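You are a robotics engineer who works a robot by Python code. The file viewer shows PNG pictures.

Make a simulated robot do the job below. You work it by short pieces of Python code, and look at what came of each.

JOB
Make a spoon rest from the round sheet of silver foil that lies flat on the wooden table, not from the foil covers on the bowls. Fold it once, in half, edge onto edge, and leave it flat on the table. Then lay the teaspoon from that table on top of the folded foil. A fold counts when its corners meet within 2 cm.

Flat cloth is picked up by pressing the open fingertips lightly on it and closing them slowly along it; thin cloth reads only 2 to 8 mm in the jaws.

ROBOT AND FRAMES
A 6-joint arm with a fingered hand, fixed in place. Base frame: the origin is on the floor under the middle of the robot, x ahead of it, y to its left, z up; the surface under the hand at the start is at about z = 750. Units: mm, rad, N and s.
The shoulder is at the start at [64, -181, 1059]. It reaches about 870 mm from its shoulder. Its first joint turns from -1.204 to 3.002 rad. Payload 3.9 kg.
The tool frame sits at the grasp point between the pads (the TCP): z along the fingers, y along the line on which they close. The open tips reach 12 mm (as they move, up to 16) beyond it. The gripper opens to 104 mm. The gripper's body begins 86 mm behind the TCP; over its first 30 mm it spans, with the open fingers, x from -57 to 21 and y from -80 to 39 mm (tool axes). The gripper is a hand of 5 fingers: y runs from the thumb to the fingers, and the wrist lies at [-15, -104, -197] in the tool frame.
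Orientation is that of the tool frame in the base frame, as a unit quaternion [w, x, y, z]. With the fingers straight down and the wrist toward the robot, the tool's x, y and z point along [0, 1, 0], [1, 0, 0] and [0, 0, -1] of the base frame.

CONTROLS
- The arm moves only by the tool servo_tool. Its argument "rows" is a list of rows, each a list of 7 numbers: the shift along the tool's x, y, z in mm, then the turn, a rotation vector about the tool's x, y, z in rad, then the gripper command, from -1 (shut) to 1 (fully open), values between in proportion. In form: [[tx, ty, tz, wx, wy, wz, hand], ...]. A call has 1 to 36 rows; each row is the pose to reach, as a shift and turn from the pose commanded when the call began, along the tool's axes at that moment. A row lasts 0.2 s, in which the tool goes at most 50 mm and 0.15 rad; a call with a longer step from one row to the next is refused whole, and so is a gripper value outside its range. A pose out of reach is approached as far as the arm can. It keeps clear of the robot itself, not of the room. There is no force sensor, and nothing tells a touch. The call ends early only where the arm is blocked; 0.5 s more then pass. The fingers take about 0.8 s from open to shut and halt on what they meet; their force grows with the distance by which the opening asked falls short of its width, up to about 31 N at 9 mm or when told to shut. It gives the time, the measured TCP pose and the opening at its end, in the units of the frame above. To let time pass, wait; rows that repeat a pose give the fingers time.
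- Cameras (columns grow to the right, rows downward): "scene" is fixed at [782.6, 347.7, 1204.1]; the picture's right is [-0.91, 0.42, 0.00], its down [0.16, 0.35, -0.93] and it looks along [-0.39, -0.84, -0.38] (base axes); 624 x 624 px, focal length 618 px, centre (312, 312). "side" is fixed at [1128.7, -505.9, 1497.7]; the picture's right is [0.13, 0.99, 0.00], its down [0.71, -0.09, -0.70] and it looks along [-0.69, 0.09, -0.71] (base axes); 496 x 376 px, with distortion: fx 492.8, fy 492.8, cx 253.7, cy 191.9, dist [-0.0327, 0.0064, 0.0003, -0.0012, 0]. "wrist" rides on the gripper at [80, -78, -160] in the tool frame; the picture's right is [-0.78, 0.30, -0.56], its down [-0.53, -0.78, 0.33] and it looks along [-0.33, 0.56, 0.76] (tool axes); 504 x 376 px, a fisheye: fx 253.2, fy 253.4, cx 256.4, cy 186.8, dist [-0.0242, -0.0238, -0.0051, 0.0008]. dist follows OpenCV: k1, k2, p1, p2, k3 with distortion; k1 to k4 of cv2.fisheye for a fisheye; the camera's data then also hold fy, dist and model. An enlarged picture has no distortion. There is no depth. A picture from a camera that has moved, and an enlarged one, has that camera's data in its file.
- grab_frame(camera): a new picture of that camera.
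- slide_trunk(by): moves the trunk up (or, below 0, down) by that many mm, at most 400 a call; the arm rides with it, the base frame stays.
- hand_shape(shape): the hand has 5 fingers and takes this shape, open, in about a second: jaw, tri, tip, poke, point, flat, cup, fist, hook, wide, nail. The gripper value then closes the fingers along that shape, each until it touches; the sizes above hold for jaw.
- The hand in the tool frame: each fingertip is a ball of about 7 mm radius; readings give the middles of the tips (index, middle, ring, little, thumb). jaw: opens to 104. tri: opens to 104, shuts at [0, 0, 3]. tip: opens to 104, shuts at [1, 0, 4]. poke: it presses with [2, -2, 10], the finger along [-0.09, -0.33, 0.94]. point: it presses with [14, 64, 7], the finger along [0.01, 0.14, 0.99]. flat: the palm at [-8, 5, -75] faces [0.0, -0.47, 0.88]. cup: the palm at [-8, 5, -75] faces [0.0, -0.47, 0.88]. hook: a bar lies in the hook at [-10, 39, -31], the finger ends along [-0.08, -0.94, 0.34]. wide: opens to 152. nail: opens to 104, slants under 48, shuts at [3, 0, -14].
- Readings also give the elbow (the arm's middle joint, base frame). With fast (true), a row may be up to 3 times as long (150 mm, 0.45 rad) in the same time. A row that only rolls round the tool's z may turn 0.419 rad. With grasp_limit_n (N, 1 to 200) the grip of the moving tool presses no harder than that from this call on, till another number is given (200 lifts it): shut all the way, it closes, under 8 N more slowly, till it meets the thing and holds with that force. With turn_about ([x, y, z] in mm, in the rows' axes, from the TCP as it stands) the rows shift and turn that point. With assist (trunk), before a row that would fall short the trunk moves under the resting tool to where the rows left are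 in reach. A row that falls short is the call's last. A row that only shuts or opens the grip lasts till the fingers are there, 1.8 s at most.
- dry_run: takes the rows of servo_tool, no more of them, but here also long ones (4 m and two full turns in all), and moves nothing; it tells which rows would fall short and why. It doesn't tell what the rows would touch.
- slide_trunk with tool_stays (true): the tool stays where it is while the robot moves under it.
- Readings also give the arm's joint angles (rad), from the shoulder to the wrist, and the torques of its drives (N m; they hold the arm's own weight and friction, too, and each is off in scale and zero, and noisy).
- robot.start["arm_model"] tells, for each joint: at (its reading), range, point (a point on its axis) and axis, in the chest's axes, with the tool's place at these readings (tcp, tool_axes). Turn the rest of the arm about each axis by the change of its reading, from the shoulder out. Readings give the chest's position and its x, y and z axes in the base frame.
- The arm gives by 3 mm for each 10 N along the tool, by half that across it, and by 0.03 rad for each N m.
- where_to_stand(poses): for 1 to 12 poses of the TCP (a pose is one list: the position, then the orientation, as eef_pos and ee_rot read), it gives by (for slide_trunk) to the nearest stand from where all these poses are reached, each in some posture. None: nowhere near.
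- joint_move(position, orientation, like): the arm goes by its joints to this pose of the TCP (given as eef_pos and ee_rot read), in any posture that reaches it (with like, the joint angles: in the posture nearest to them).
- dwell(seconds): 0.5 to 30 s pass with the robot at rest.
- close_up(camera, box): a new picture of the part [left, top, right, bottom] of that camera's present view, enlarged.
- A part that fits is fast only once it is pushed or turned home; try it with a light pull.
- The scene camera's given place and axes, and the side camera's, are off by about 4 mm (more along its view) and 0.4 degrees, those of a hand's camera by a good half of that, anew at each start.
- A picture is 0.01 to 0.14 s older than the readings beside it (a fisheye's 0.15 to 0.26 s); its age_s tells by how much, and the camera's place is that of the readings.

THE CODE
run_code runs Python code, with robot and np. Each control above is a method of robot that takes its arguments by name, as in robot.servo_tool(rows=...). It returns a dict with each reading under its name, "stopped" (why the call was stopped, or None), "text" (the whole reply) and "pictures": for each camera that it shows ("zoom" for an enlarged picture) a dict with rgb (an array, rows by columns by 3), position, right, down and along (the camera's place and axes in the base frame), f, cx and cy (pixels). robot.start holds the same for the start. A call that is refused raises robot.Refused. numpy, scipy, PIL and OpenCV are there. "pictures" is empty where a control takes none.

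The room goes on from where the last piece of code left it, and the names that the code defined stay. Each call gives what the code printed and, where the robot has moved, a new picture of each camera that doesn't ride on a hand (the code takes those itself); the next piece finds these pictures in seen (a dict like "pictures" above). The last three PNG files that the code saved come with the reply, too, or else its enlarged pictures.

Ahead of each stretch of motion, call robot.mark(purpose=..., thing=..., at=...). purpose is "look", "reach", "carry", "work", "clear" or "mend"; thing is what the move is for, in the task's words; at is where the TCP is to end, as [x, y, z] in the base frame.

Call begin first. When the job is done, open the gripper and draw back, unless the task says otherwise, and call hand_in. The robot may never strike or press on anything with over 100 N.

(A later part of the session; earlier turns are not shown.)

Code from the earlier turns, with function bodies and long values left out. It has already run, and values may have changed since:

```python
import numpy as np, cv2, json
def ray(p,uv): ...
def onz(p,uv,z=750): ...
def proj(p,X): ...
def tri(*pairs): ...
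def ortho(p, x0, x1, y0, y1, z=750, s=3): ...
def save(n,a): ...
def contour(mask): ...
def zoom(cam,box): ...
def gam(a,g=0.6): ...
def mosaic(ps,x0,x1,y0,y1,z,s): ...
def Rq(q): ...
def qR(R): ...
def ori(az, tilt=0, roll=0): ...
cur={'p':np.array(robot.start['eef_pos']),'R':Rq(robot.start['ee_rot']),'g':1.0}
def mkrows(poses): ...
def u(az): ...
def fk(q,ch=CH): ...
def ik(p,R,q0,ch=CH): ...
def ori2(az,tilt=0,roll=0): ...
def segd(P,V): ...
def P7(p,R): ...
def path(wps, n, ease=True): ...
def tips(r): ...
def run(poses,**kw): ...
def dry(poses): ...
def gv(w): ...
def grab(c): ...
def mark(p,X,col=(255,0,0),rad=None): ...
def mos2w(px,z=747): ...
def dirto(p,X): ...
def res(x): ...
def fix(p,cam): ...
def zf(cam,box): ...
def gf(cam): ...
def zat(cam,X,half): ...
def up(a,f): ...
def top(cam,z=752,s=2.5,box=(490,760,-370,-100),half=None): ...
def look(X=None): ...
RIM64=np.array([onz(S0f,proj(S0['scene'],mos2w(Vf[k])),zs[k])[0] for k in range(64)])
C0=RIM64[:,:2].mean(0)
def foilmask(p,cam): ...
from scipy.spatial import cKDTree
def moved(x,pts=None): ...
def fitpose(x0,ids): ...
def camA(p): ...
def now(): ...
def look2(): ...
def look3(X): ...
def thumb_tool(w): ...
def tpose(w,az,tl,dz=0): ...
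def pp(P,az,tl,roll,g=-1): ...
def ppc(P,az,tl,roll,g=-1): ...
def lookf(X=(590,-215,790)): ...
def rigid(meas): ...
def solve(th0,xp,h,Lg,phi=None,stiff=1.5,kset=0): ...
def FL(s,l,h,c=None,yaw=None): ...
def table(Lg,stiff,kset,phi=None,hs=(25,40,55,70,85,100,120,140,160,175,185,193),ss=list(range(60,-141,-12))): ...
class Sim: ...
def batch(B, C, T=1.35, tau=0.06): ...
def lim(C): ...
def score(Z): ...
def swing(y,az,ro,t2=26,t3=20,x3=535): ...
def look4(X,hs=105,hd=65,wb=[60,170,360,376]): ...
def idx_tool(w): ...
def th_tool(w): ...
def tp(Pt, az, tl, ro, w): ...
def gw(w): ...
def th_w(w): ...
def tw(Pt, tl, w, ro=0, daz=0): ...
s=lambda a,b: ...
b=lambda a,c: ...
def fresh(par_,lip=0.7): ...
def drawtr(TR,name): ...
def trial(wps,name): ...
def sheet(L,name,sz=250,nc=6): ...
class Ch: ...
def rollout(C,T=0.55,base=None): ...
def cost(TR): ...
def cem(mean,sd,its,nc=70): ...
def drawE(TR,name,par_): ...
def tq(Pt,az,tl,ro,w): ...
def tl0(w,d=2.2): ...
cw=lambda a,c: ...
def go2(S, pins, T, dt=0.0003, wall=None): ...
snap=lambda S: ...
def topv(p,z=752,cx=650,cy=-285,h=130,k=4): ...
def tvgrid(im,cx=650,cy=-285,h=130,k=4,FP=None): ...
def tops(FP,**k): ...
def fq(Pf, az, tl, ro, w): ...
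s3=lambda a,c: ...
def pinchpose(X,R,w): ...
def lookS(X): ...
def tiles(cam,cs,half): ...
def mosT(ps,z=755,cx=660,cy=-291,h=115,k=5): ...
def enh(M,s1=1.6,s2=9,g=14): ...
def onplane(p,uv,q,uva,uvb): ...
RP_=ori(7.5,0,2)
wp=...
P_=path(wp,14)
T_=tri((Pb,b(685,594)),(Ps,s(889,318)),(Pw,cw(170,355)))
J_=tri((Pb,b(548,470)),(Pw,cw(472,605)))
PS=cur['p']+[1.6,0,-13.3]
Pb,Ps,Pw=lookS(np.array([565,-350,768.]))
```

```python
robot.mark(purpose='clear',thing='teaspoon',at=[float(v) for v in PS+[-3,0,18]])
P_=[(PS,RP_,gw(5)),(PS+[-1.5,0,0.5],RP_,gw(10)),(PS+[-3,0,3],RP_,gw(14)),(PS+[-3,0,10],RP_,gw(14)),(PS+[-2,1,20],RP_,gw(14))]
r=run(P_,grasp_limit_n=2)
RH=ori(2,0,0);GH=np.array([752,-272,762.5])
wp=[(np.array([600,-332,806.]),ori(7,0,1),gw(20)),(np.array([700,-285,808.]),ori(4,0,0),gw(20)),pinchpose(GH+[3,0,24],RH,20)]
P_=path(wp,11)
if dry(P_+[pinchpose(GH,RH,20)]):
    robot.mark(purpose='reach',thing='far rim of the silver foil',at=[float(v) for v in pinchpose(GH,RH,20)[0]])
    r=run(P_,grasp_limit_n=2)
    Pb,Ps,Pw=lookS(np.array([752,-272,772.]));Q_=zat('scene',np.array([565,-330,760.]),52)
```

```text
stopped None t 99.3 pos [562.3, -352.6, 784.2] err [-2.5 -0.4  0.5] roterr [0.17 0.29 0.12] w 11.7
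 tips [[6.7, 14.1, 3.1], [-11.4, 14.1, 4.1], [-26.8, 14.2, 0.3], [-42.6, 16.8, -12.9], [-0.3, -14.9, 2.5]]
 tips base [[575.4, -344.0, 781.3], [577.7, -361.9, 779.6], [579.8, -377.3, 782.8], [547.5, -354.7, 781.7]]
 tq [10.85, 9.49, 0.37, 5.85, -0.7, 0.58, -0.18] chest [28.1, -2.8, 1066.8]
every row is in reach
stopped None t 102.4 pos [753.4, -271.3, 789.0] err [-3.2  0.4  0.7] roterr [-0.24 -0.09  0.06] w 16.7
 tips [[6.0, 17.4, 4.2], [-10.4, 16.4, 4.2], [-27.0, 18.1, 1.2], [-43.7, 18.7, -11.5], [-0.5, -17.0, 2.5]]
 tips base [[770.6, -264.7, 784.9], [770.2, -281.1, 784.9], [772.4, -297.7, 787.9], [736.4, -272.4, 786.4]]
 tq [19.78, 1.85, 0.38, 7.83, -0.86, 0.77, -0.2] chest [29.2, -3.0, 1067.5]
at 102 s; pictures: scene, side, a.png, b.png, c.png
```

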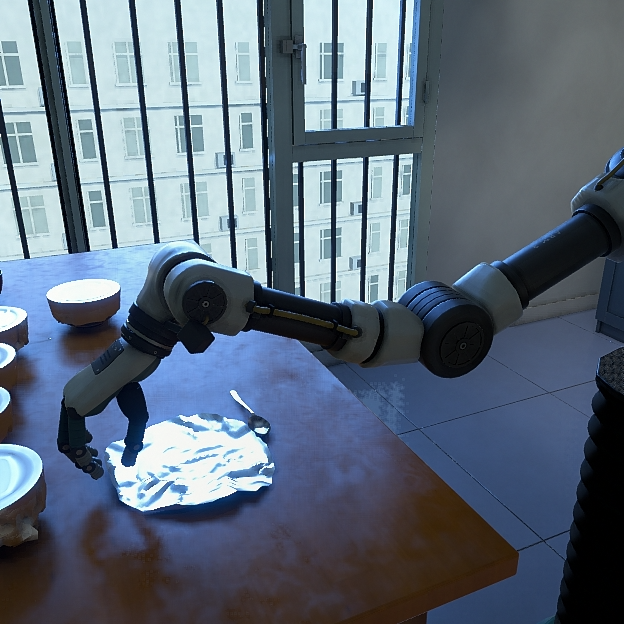

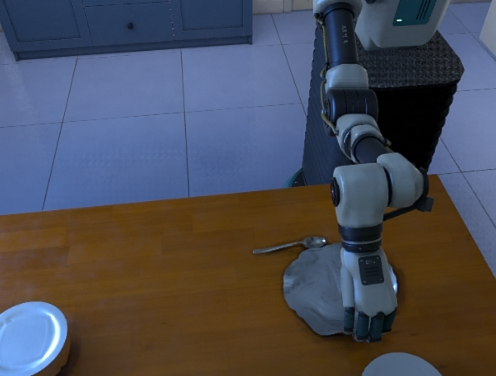

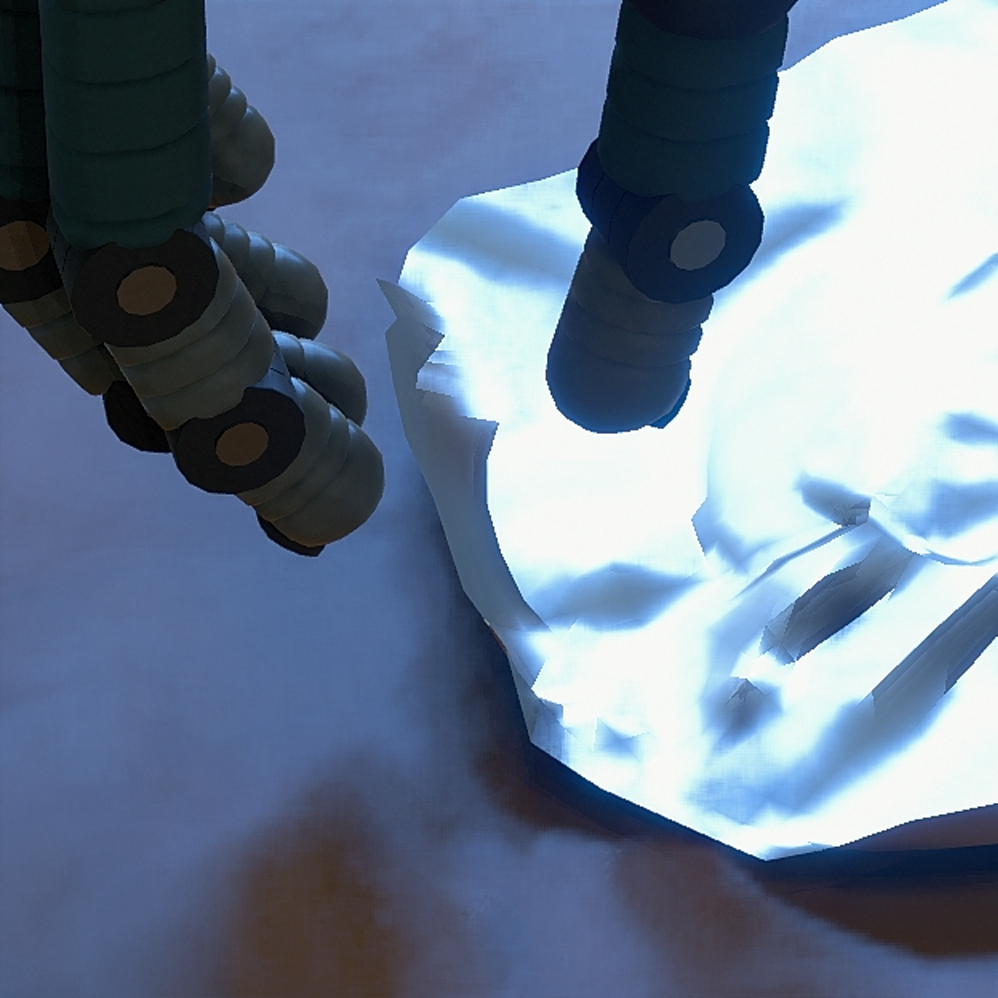

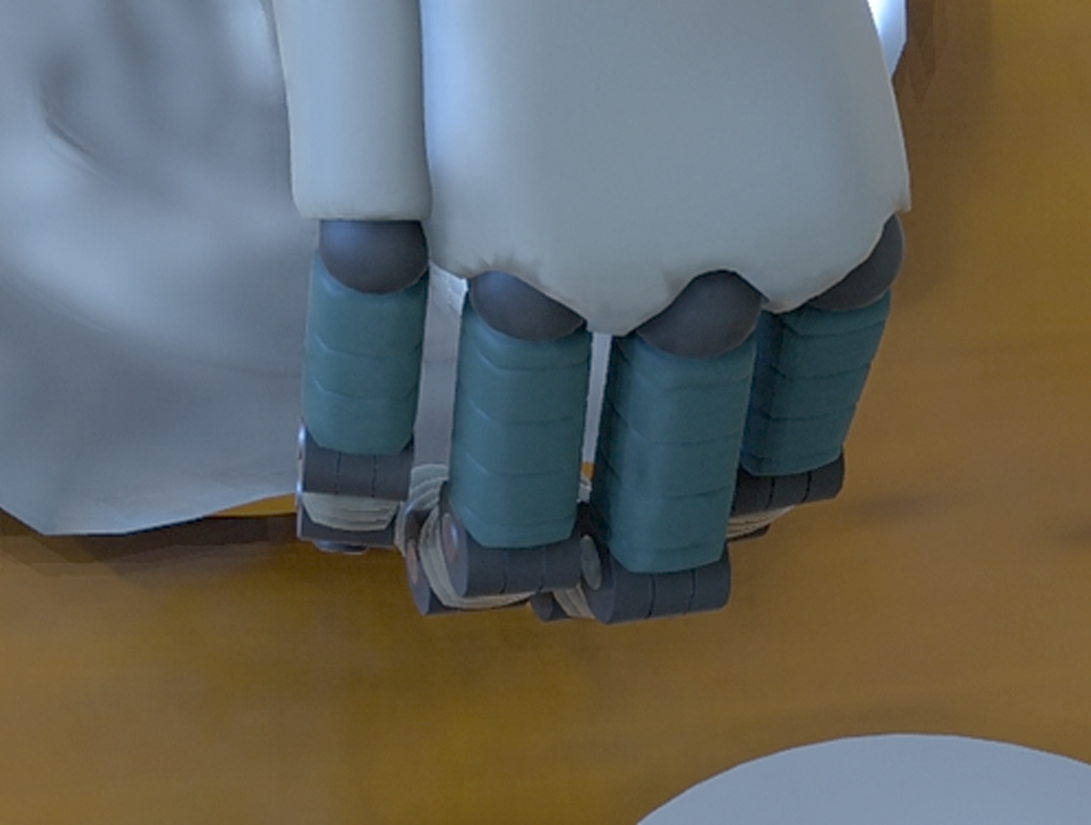

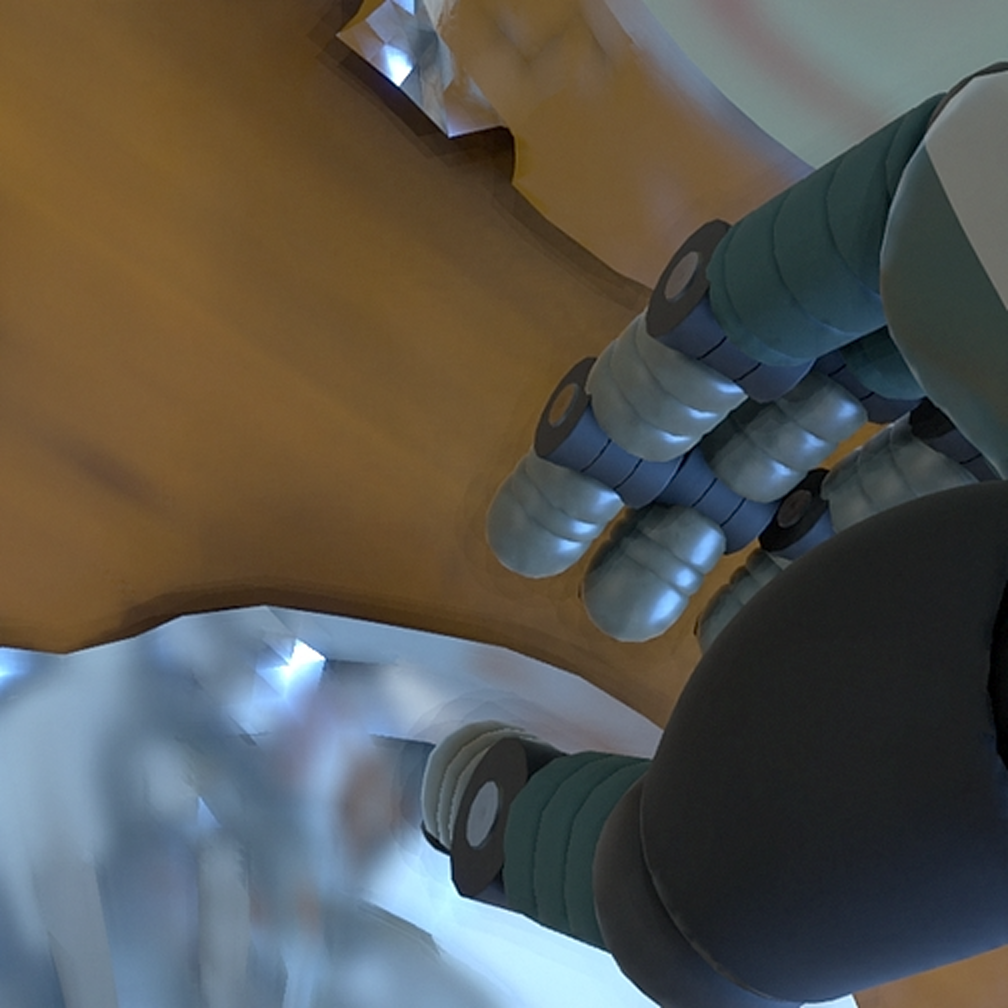

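```python
def stereo_curve(p,uvs,q,poly):
    # for each pixel of p find the point of its ray that falls on the polyline in q
    poly=np.array(poly,float);dense=np.vstack([np.linspace(poly[i],poly[i+1],60) for i in range(len(poly)-1)]);out=[]
    for uv in uvs:
        d=ray(p,np.array(uv,float))[0];ts=(np.linspace(748,900,600)-p['position'][2])/d[2];X=p['position']+ts[:,None]*d
        e=cKDTree(dense).query(proj(q,X))[0];i=e.argmin();out.append(np.r_[X[i],e[i]])
    return np.array(out)
wp_=[cw(*v) for v in[(66,653),(135,636),(175,617),(265,605),(370,622),(440,633),(505,648),(580,678),(662,727)]]
print(stereo_curve(Pb,[b(*v) for v in[(531,742),(507,652),(465,596),(435,510),(408,440),(385,333)]],Pw,wp_).round(1))
print('tips seen',tri((Pb,b(325,487)),(Pw,cw(535,527))),tips(r)[0])
Qs=zat('side',np.array([565,-340,760.]),48);Qw=zf('wrist',[60,230,260,376])
save('a.png',up(gam(Q_['rgb'],0.8),1.6));save('b.png',up(gam(Qs['rgb']),2.2))
```

```text
[[ 754.4 -244.9  757.4    0.2]
 [ 755.2 -252.   765.3    0.5]
 [ 758.3 -261.5  767.5    0.3]
 [ 759.7 -270.7  773.9    0.2]
 [ 760.9 -281.6  776.9    0.2]
 [ 761.  -295.5  783.3    9.9]]
tips seen (array([ 771.44, -264.94,  784.89]), [0.1463249244242404, 0.1463249244240809]) [ 770.6  -264.72  784.86]
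at 102 s; pictures: a.png, b.png
```

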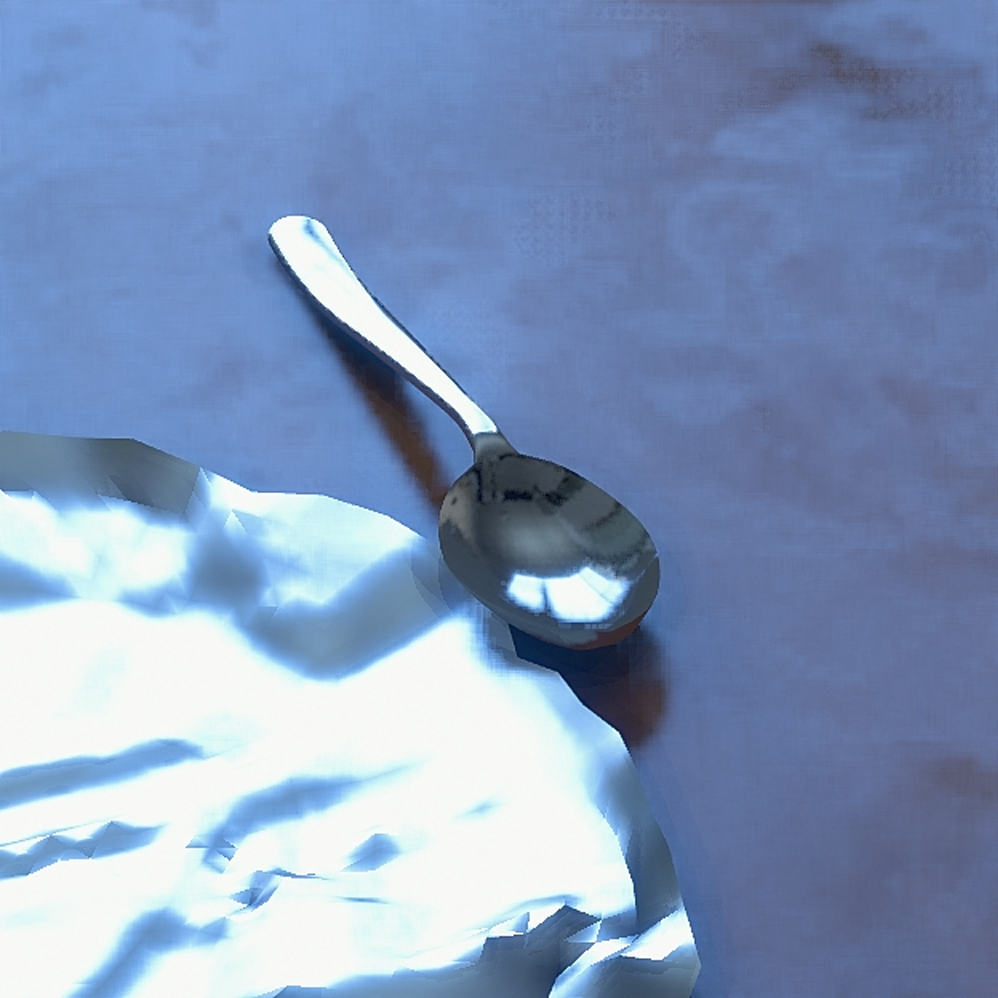

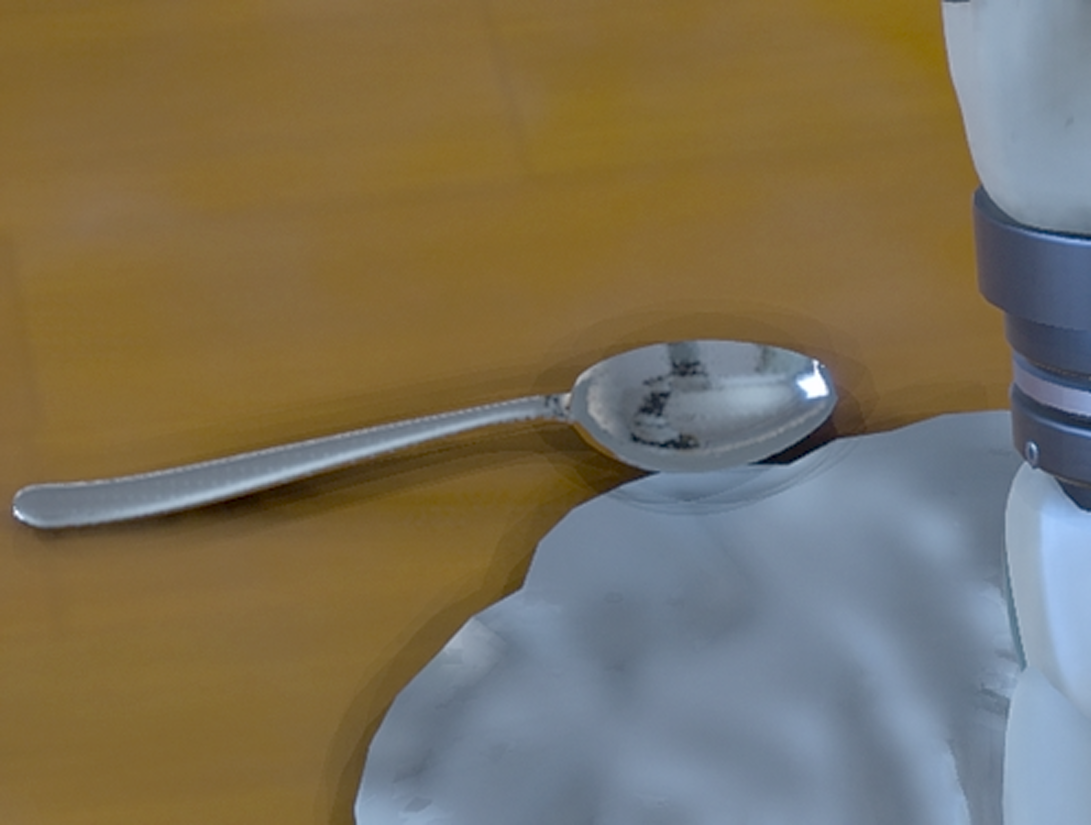

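```python
p0_=cur['p'].copy();g_=gw(20)
P_=[(p0_+d_,RH,g_) for d_ in([0,0,-4],[-0.5,0,-10],[-2,0,-16],[-4,0,-20.5],[-5.5,0,-22.3],[-5.5,0,-22.3])]
r=run(P_,grasp_limit_n=3);tt=tips(r);print('centre',(tt[0]+tt[1])/4+tt[4]/2)
Pb,Ps,Pw=lookS(np.array([752,-272,772.]))
```

```text
stopped None t 104.8 pos [747.8, -270.2, 766.8] err [-3.3  1.5  0.8] roterr [-0.08 -0.08  0.06] w 16.7
 tips [[6.0, 17.4, 4.2], [-10.4, 16.4, 4.2], [-27.0, 18.1, 1.2], [-43.7, 18.7, -11.5], [-0.5, -17.0, 2.5]]
 tips base [[765.0, -263.6, 762.6], [764.5, -280.0, 762.6], [766.8, -296.6, 765.7], [730.8, -271.3, 764.3]]
 tq [18.71, 2.83, 0.34, 7.98, -0.76, 0.69, -0.15] chest [29.1, -2.9, 1067.5]
centre [ 747.8  -271.56  763.45]
at 105 s; pictures: scene, side, a.png, b.png, c.png
```

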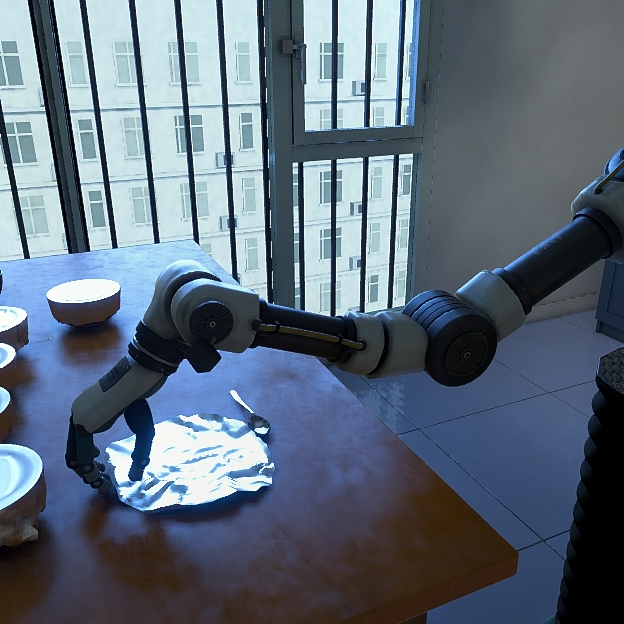

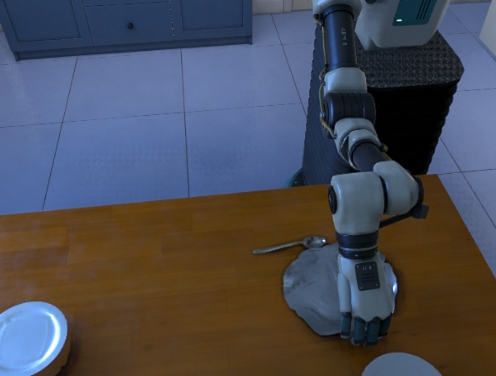

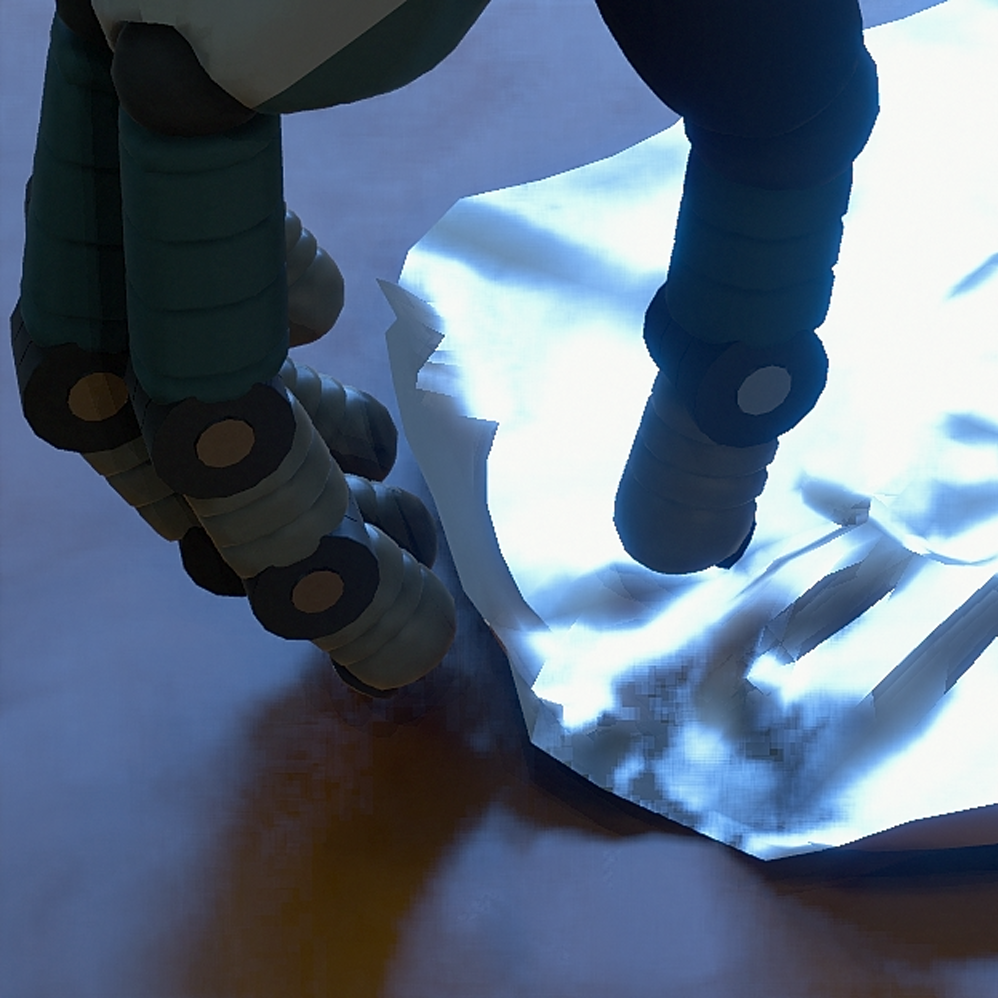

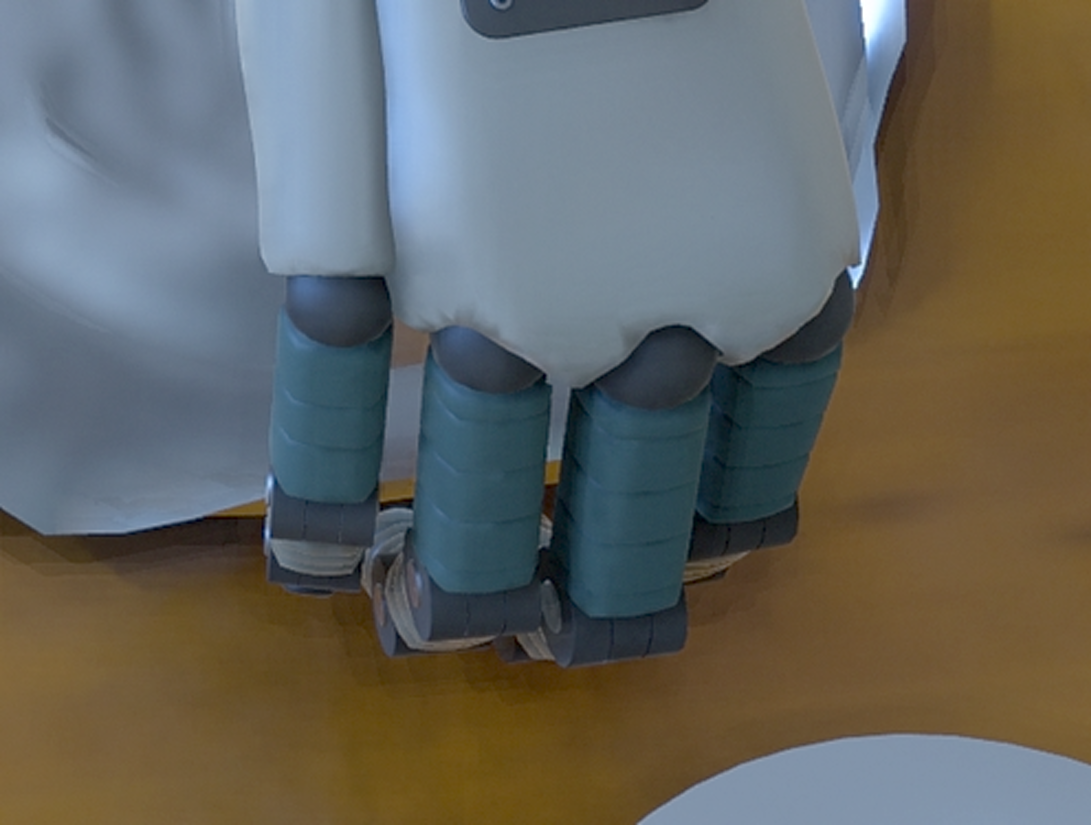

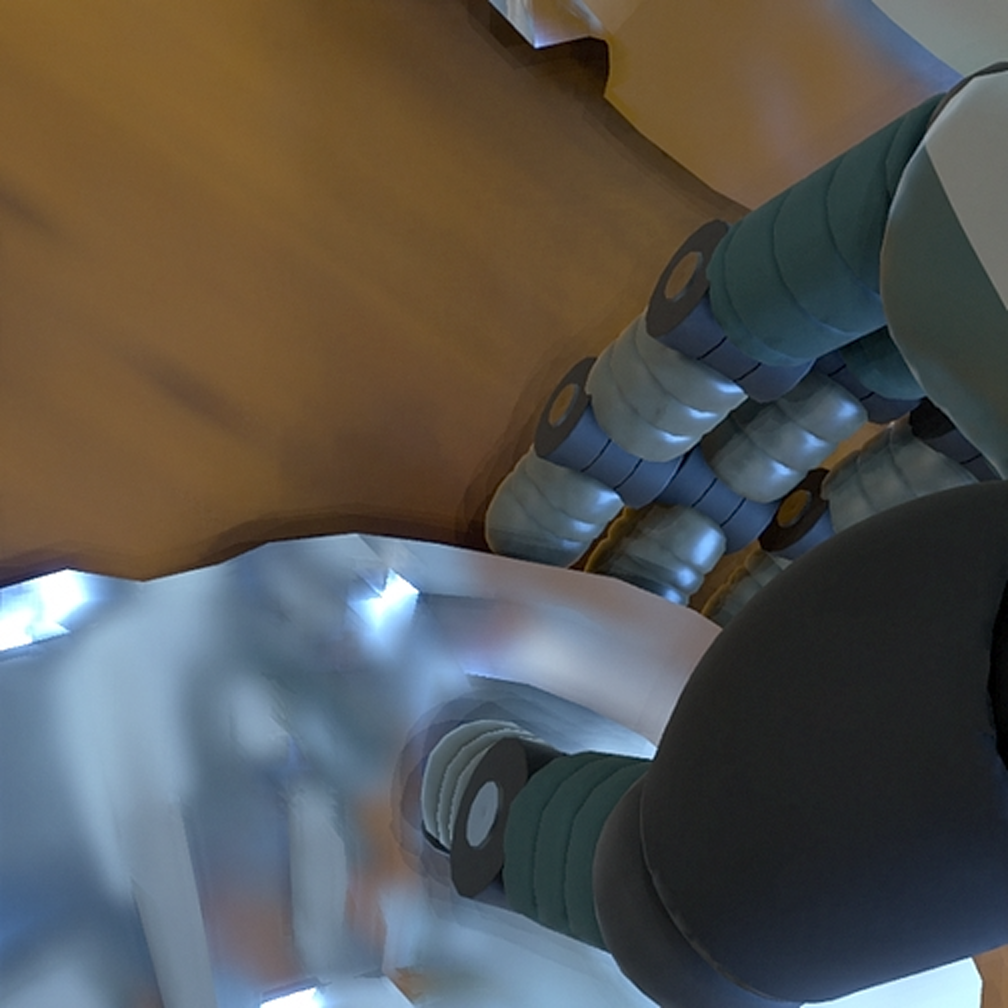

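```python
pG=cur['p']+[2.5,0,-1]
r=run([(pG,RH,gw(20)),(pG,RH,-1.),(pG,RH,-1.)],grasp_limit_n=3);tt=tips(r)
Pb,Ps,Pw=lookS(np.array([752,-272,772.]));Zb=zat('scene',np.array([660,-290,765.]),120);save('b.png',up(gam(Zb['rgb'],0.8),1.6))
```

```text
stopped None t 106.2 pos [750.8, -269.5, 766.5] err [-2.8  2.2  1.5] roterr [-0.08 -0.08  0.06] w 0.1
 tips [[7.0, 4.2, 4.3], [-10.9, 1.9, 4.1], [-27.7, 0.6, 1.5], [-43.1, 1.7, -12.2], [-0.1, -8.3, 4.4]]
 tips base [[754.8, -262.4, 762.2], [753.1, -280.3, 762.4], [752.3, -297.2, 765.0], [742.5, -269.9, 762.1]]
 tq [19.0, 2.5, 0.39, 7.49, -0.77, 0.68, -0.2] chest [29.1, -2.9, 1067.5]
at 107 s; pictures: scene, side, a.png, c.png, b.png
```

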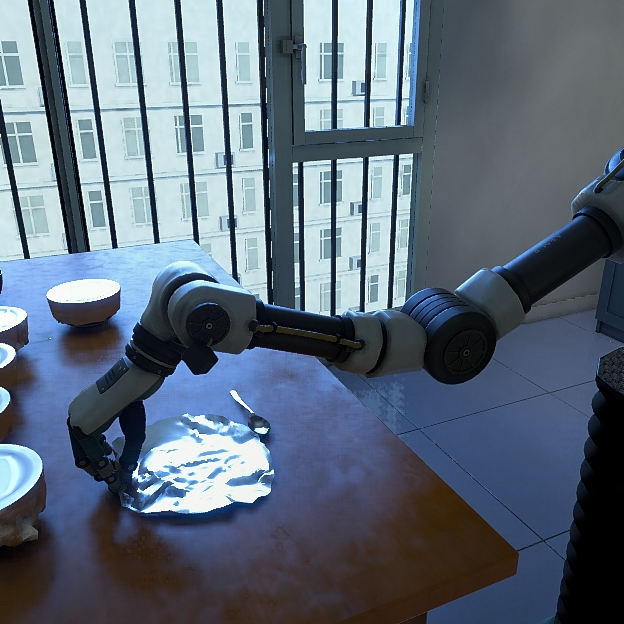

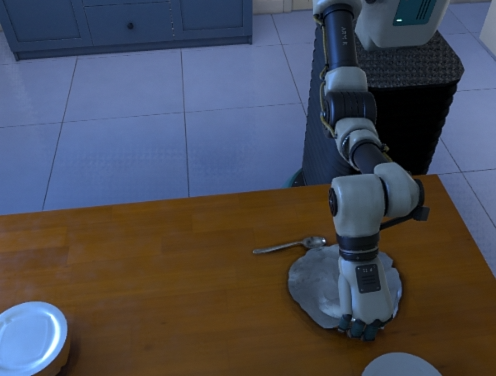

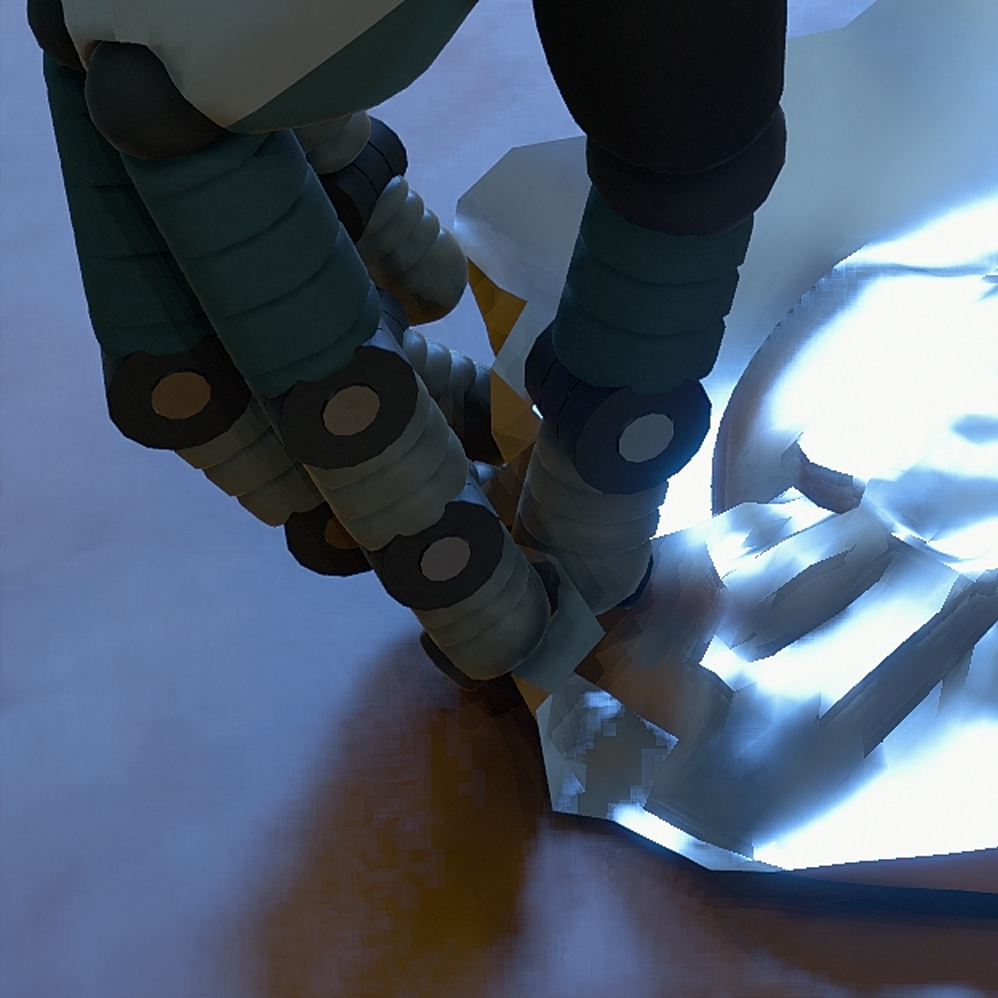

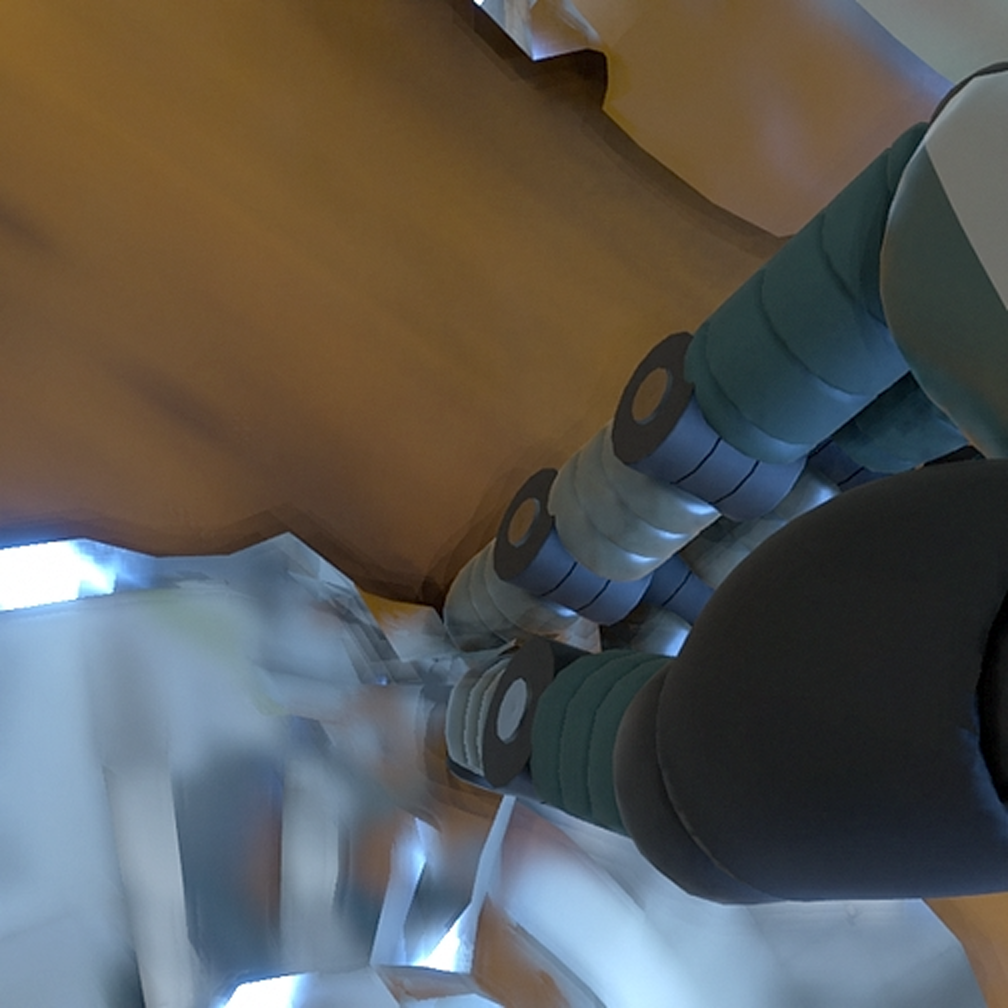

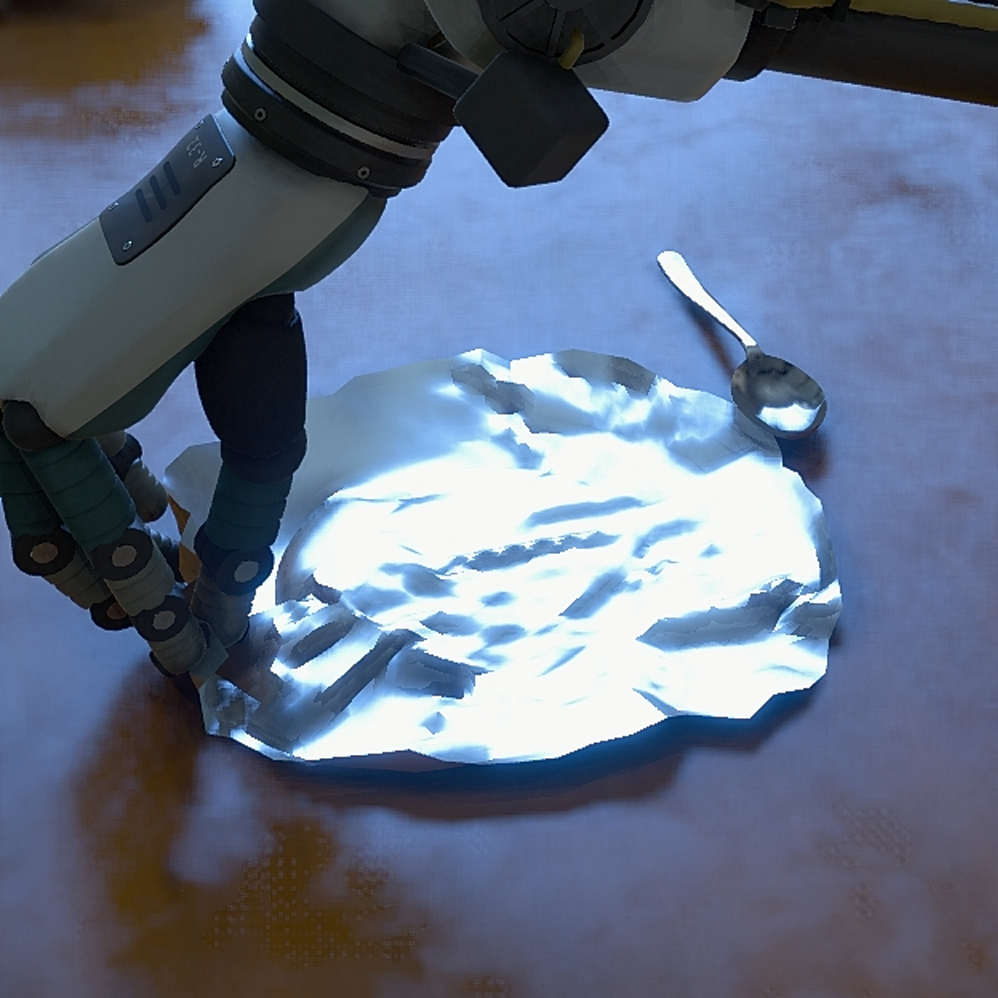

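```python
Zs=zat('side',np.array([650,-290,760.]),80);Zw=zf('wrist',[40,150,340,376]);Q_=zat('scene',np.array([580,-320,760.]),52)
save('a.png',up(gam(Q_['rgb'],0.8),1.6));save('b.png',up(gam(Zs['rgb']),2.4));save('c.png',up(gam(Zw['rgb'],0.8),2))
```

```text
at 107 s; pictures: a.png, b.png, c.png
```

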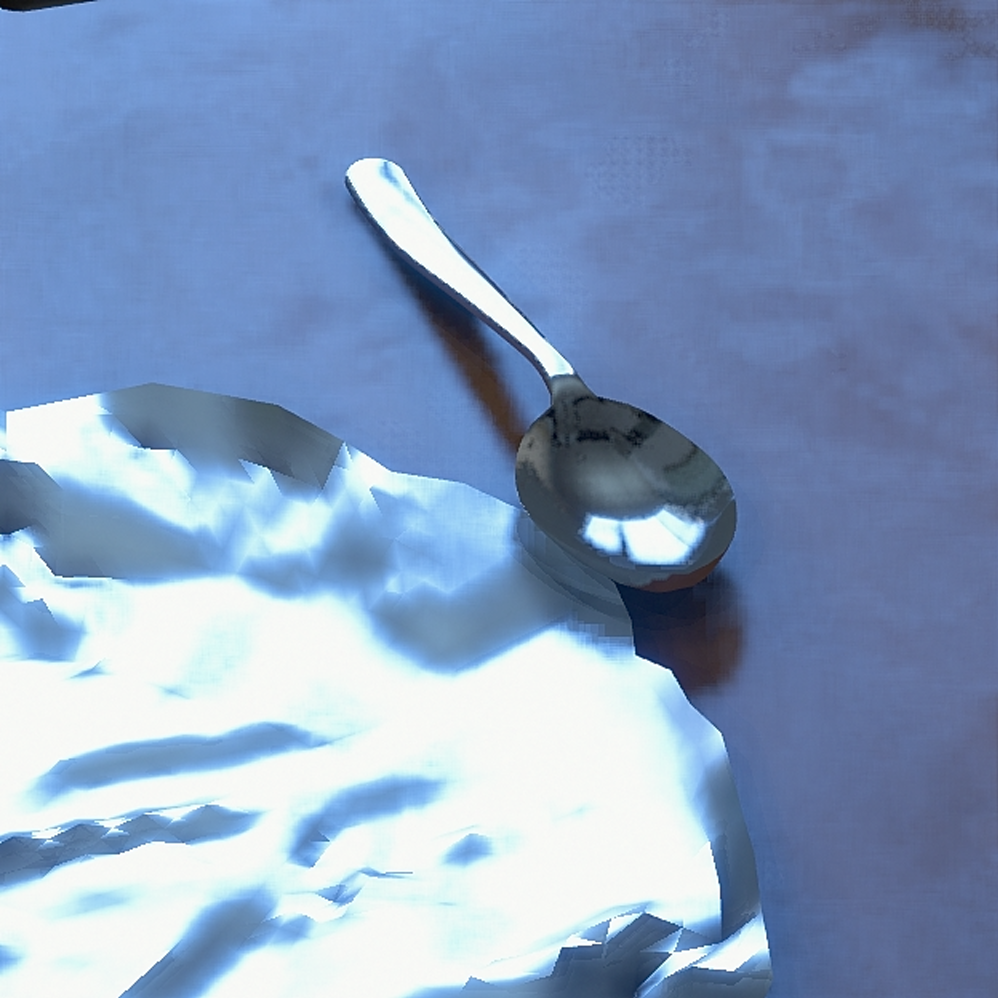

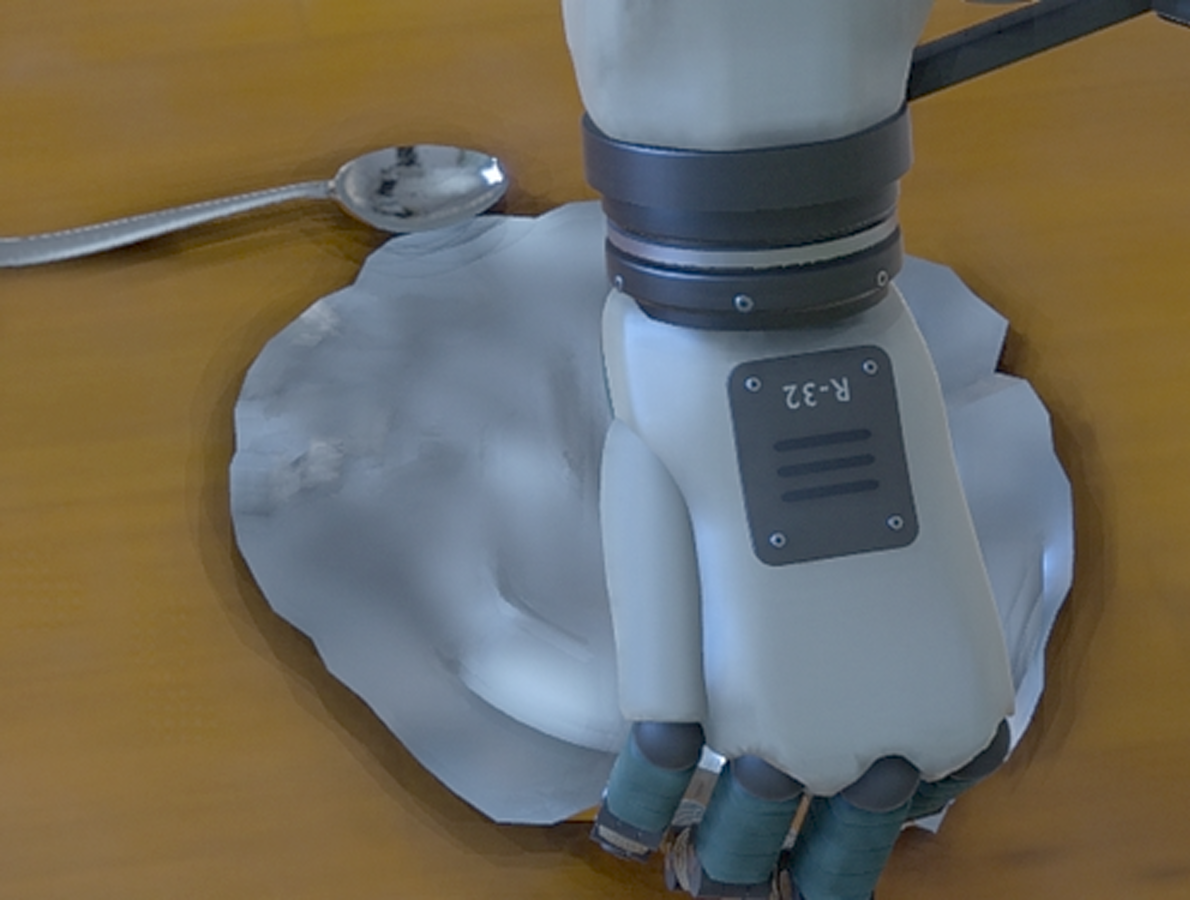

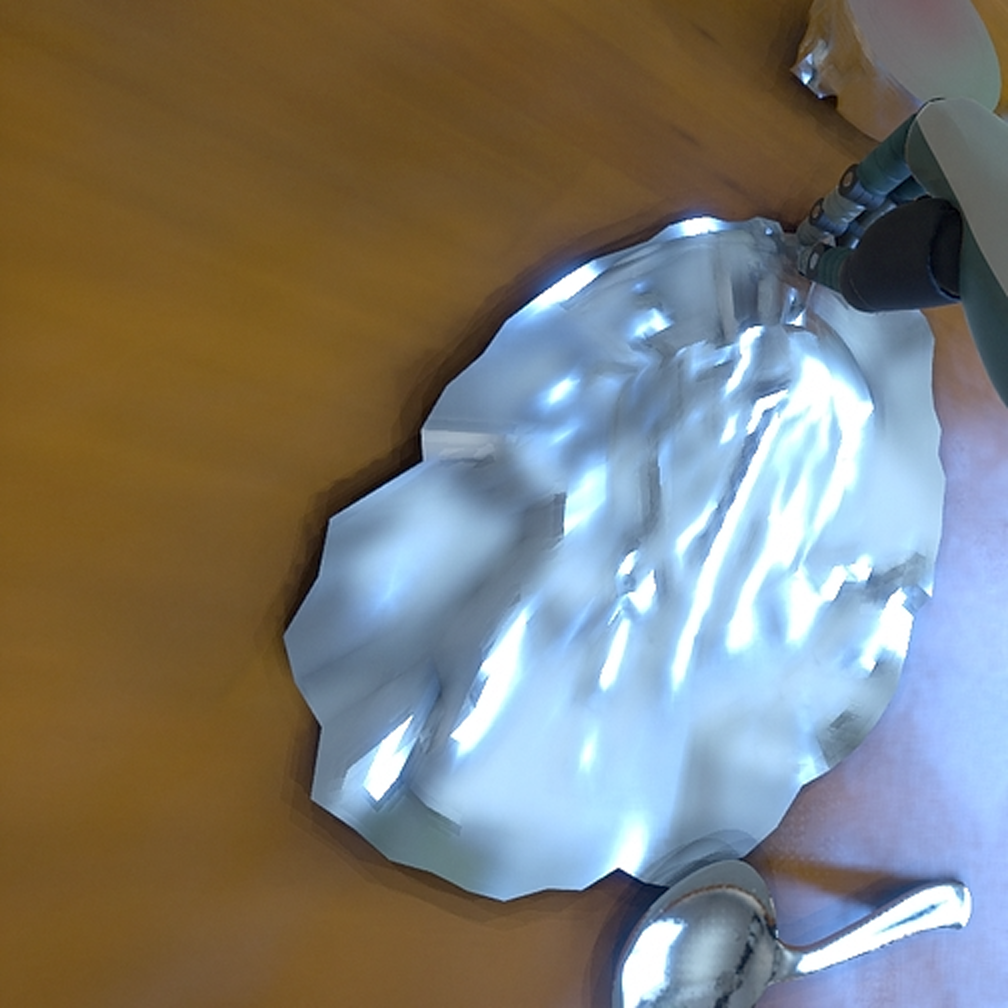

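```python
s4=lambda a,c:np.array([a,c])/2.4
M_={}
for k_,prs_ in {20:[(Zb,b(750,718)),(Zs,s4(1008,320)),(Zw,cw(329,520))],19:[(Zb,b(678,715)),(Zs,s4(997,371)),(Zw,cw(423,461))],22:[(Zb,b(826,677)),(Zs,s4(948,267)),(Zw,cw(285,638))],33:[(Q_,b(635,655)),(Zs,s4(537,217)),(Zw,cw(618,869))],39:[(Q_,b(391,471)),(Zs,s4(355,283)),(Zw,cw(803,787))],53:[(Zb,b(340,392)),(Zs,s4(312,638))],52:[(Zb,b(355,377)),(Zs,s4(273,611))],25:[(Zb,b(841,600)),(Zw,cw(311,798))],58:[(Zb,b(163,470)),(Zs,s4(497,822))],5:[(Zb,b(205,735)),(Zs,s4(936,833))]}.items():
    X_,e_=tri(*prs_);print(k_,X_.round(1),np.round(e_,1));M_[k_]=X_
FP=rigid({k_:M_[k_] for k_ in(20,19,22,33,39,25,53,52)})
print('spoon tip',tri((Q_,b(700,570)),(Zs,s4(508,180))),'junction',tri((Q_,b(575,400)),(Zs,s4(333,190)),(Zw,cw(785,962))))
tops(FP,cx=660,cy=-281,z=756)
# best crease on the flat outline
def mism(az,off):
    n=u(az);d=(RIM64[:,:2]-C0)@n-off;Pm=RIM64[:,:2]-2*d[:,None]*n
    dense=np.vstack([np.linspace(RIM64[i,:2],RIM64[(i+1)%64,:2],8) for i in range(64)]);e=cKDTree(dense).query(Pm)[0];return e.max(),e.mean()
for az in(-15,-10,-5,0,5): print(az,[(off,np.round(mism(az,off),0).tolist()) for off in(-8,-4,0,4,8)])
```

```text
20 [ 623.1 -178.   757.1] [0.8 0.7 1.4]
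19 [ 638.9 -186.5  758.3] [0.8 1.  0.8]
22 [ 601.3 -186.5  754.3] [4.  1.3 3. ]
33 [ 574.4 -286.2  755.3] [0.8 0.7 1.3]
39 [ 591.6 -337.5  759. ] [0.7 0.6 1.2]
53 [ 692.1 -369.4  765. ] [1.1 1.1]
52 [ 685.1 -376.9  765.2] [0.1 0.1]
25 [ 584.8 -210.9  759.3] [1.4 1.4]
58 [ 748.4 -339.4  771.6] [0.3 0.3]
5 [ 753.9 -238.   752.4] [0.1 0.1]
pose [ 38.7  -44.46  14.35] centre [ 662.45 -282.08] 11.26364420522907
spoon tip (array([ 563.16, -291.93,  760.73]), [1.5072224452100806, 1.5072224452101284]) junction (array([ 564.9 , -338.73,  763.6 ]), [1.8557664776313891, 0.8027670228071189, 2.3535376894373154])
-15 [(-8, [31.0, 12.0]), (-4, [24.0, 9.0]), (0, [16.0, 7.0]), (4, [20.0, 7.0]), (8, [24.0, 10.0])]
-10 [(-8, [27.0, 12.0]), (-4, [20.0, 9.0]), (0, [15.0, 7.0]), (4, [18.0, 7.0]), (8, [24.0, 10.0])]
-5 [(-8, [27.0, 12.0]), (-4, [21.0, 8.0]), (0, [14.0, 6.0]), (4, [18.0, 6.0]), (8, [22.0, 10.0])]
0 [(-8, [28.0, 12.0]), (-4, [21.0, 8.0]), (0, [15.0, 5.0]), (4, [16.0, 6.0]), (8, [20.0, 10.0])]
5 [(-8, [25.0, 11.0]), (-4, [17.0, 8.0]), (0, [12.0, 5.0]), (4, [17.0, 6.0]), (8, [19.0, 10.0])]
at 107 s; pictures: a.png, b.png, c.png
```

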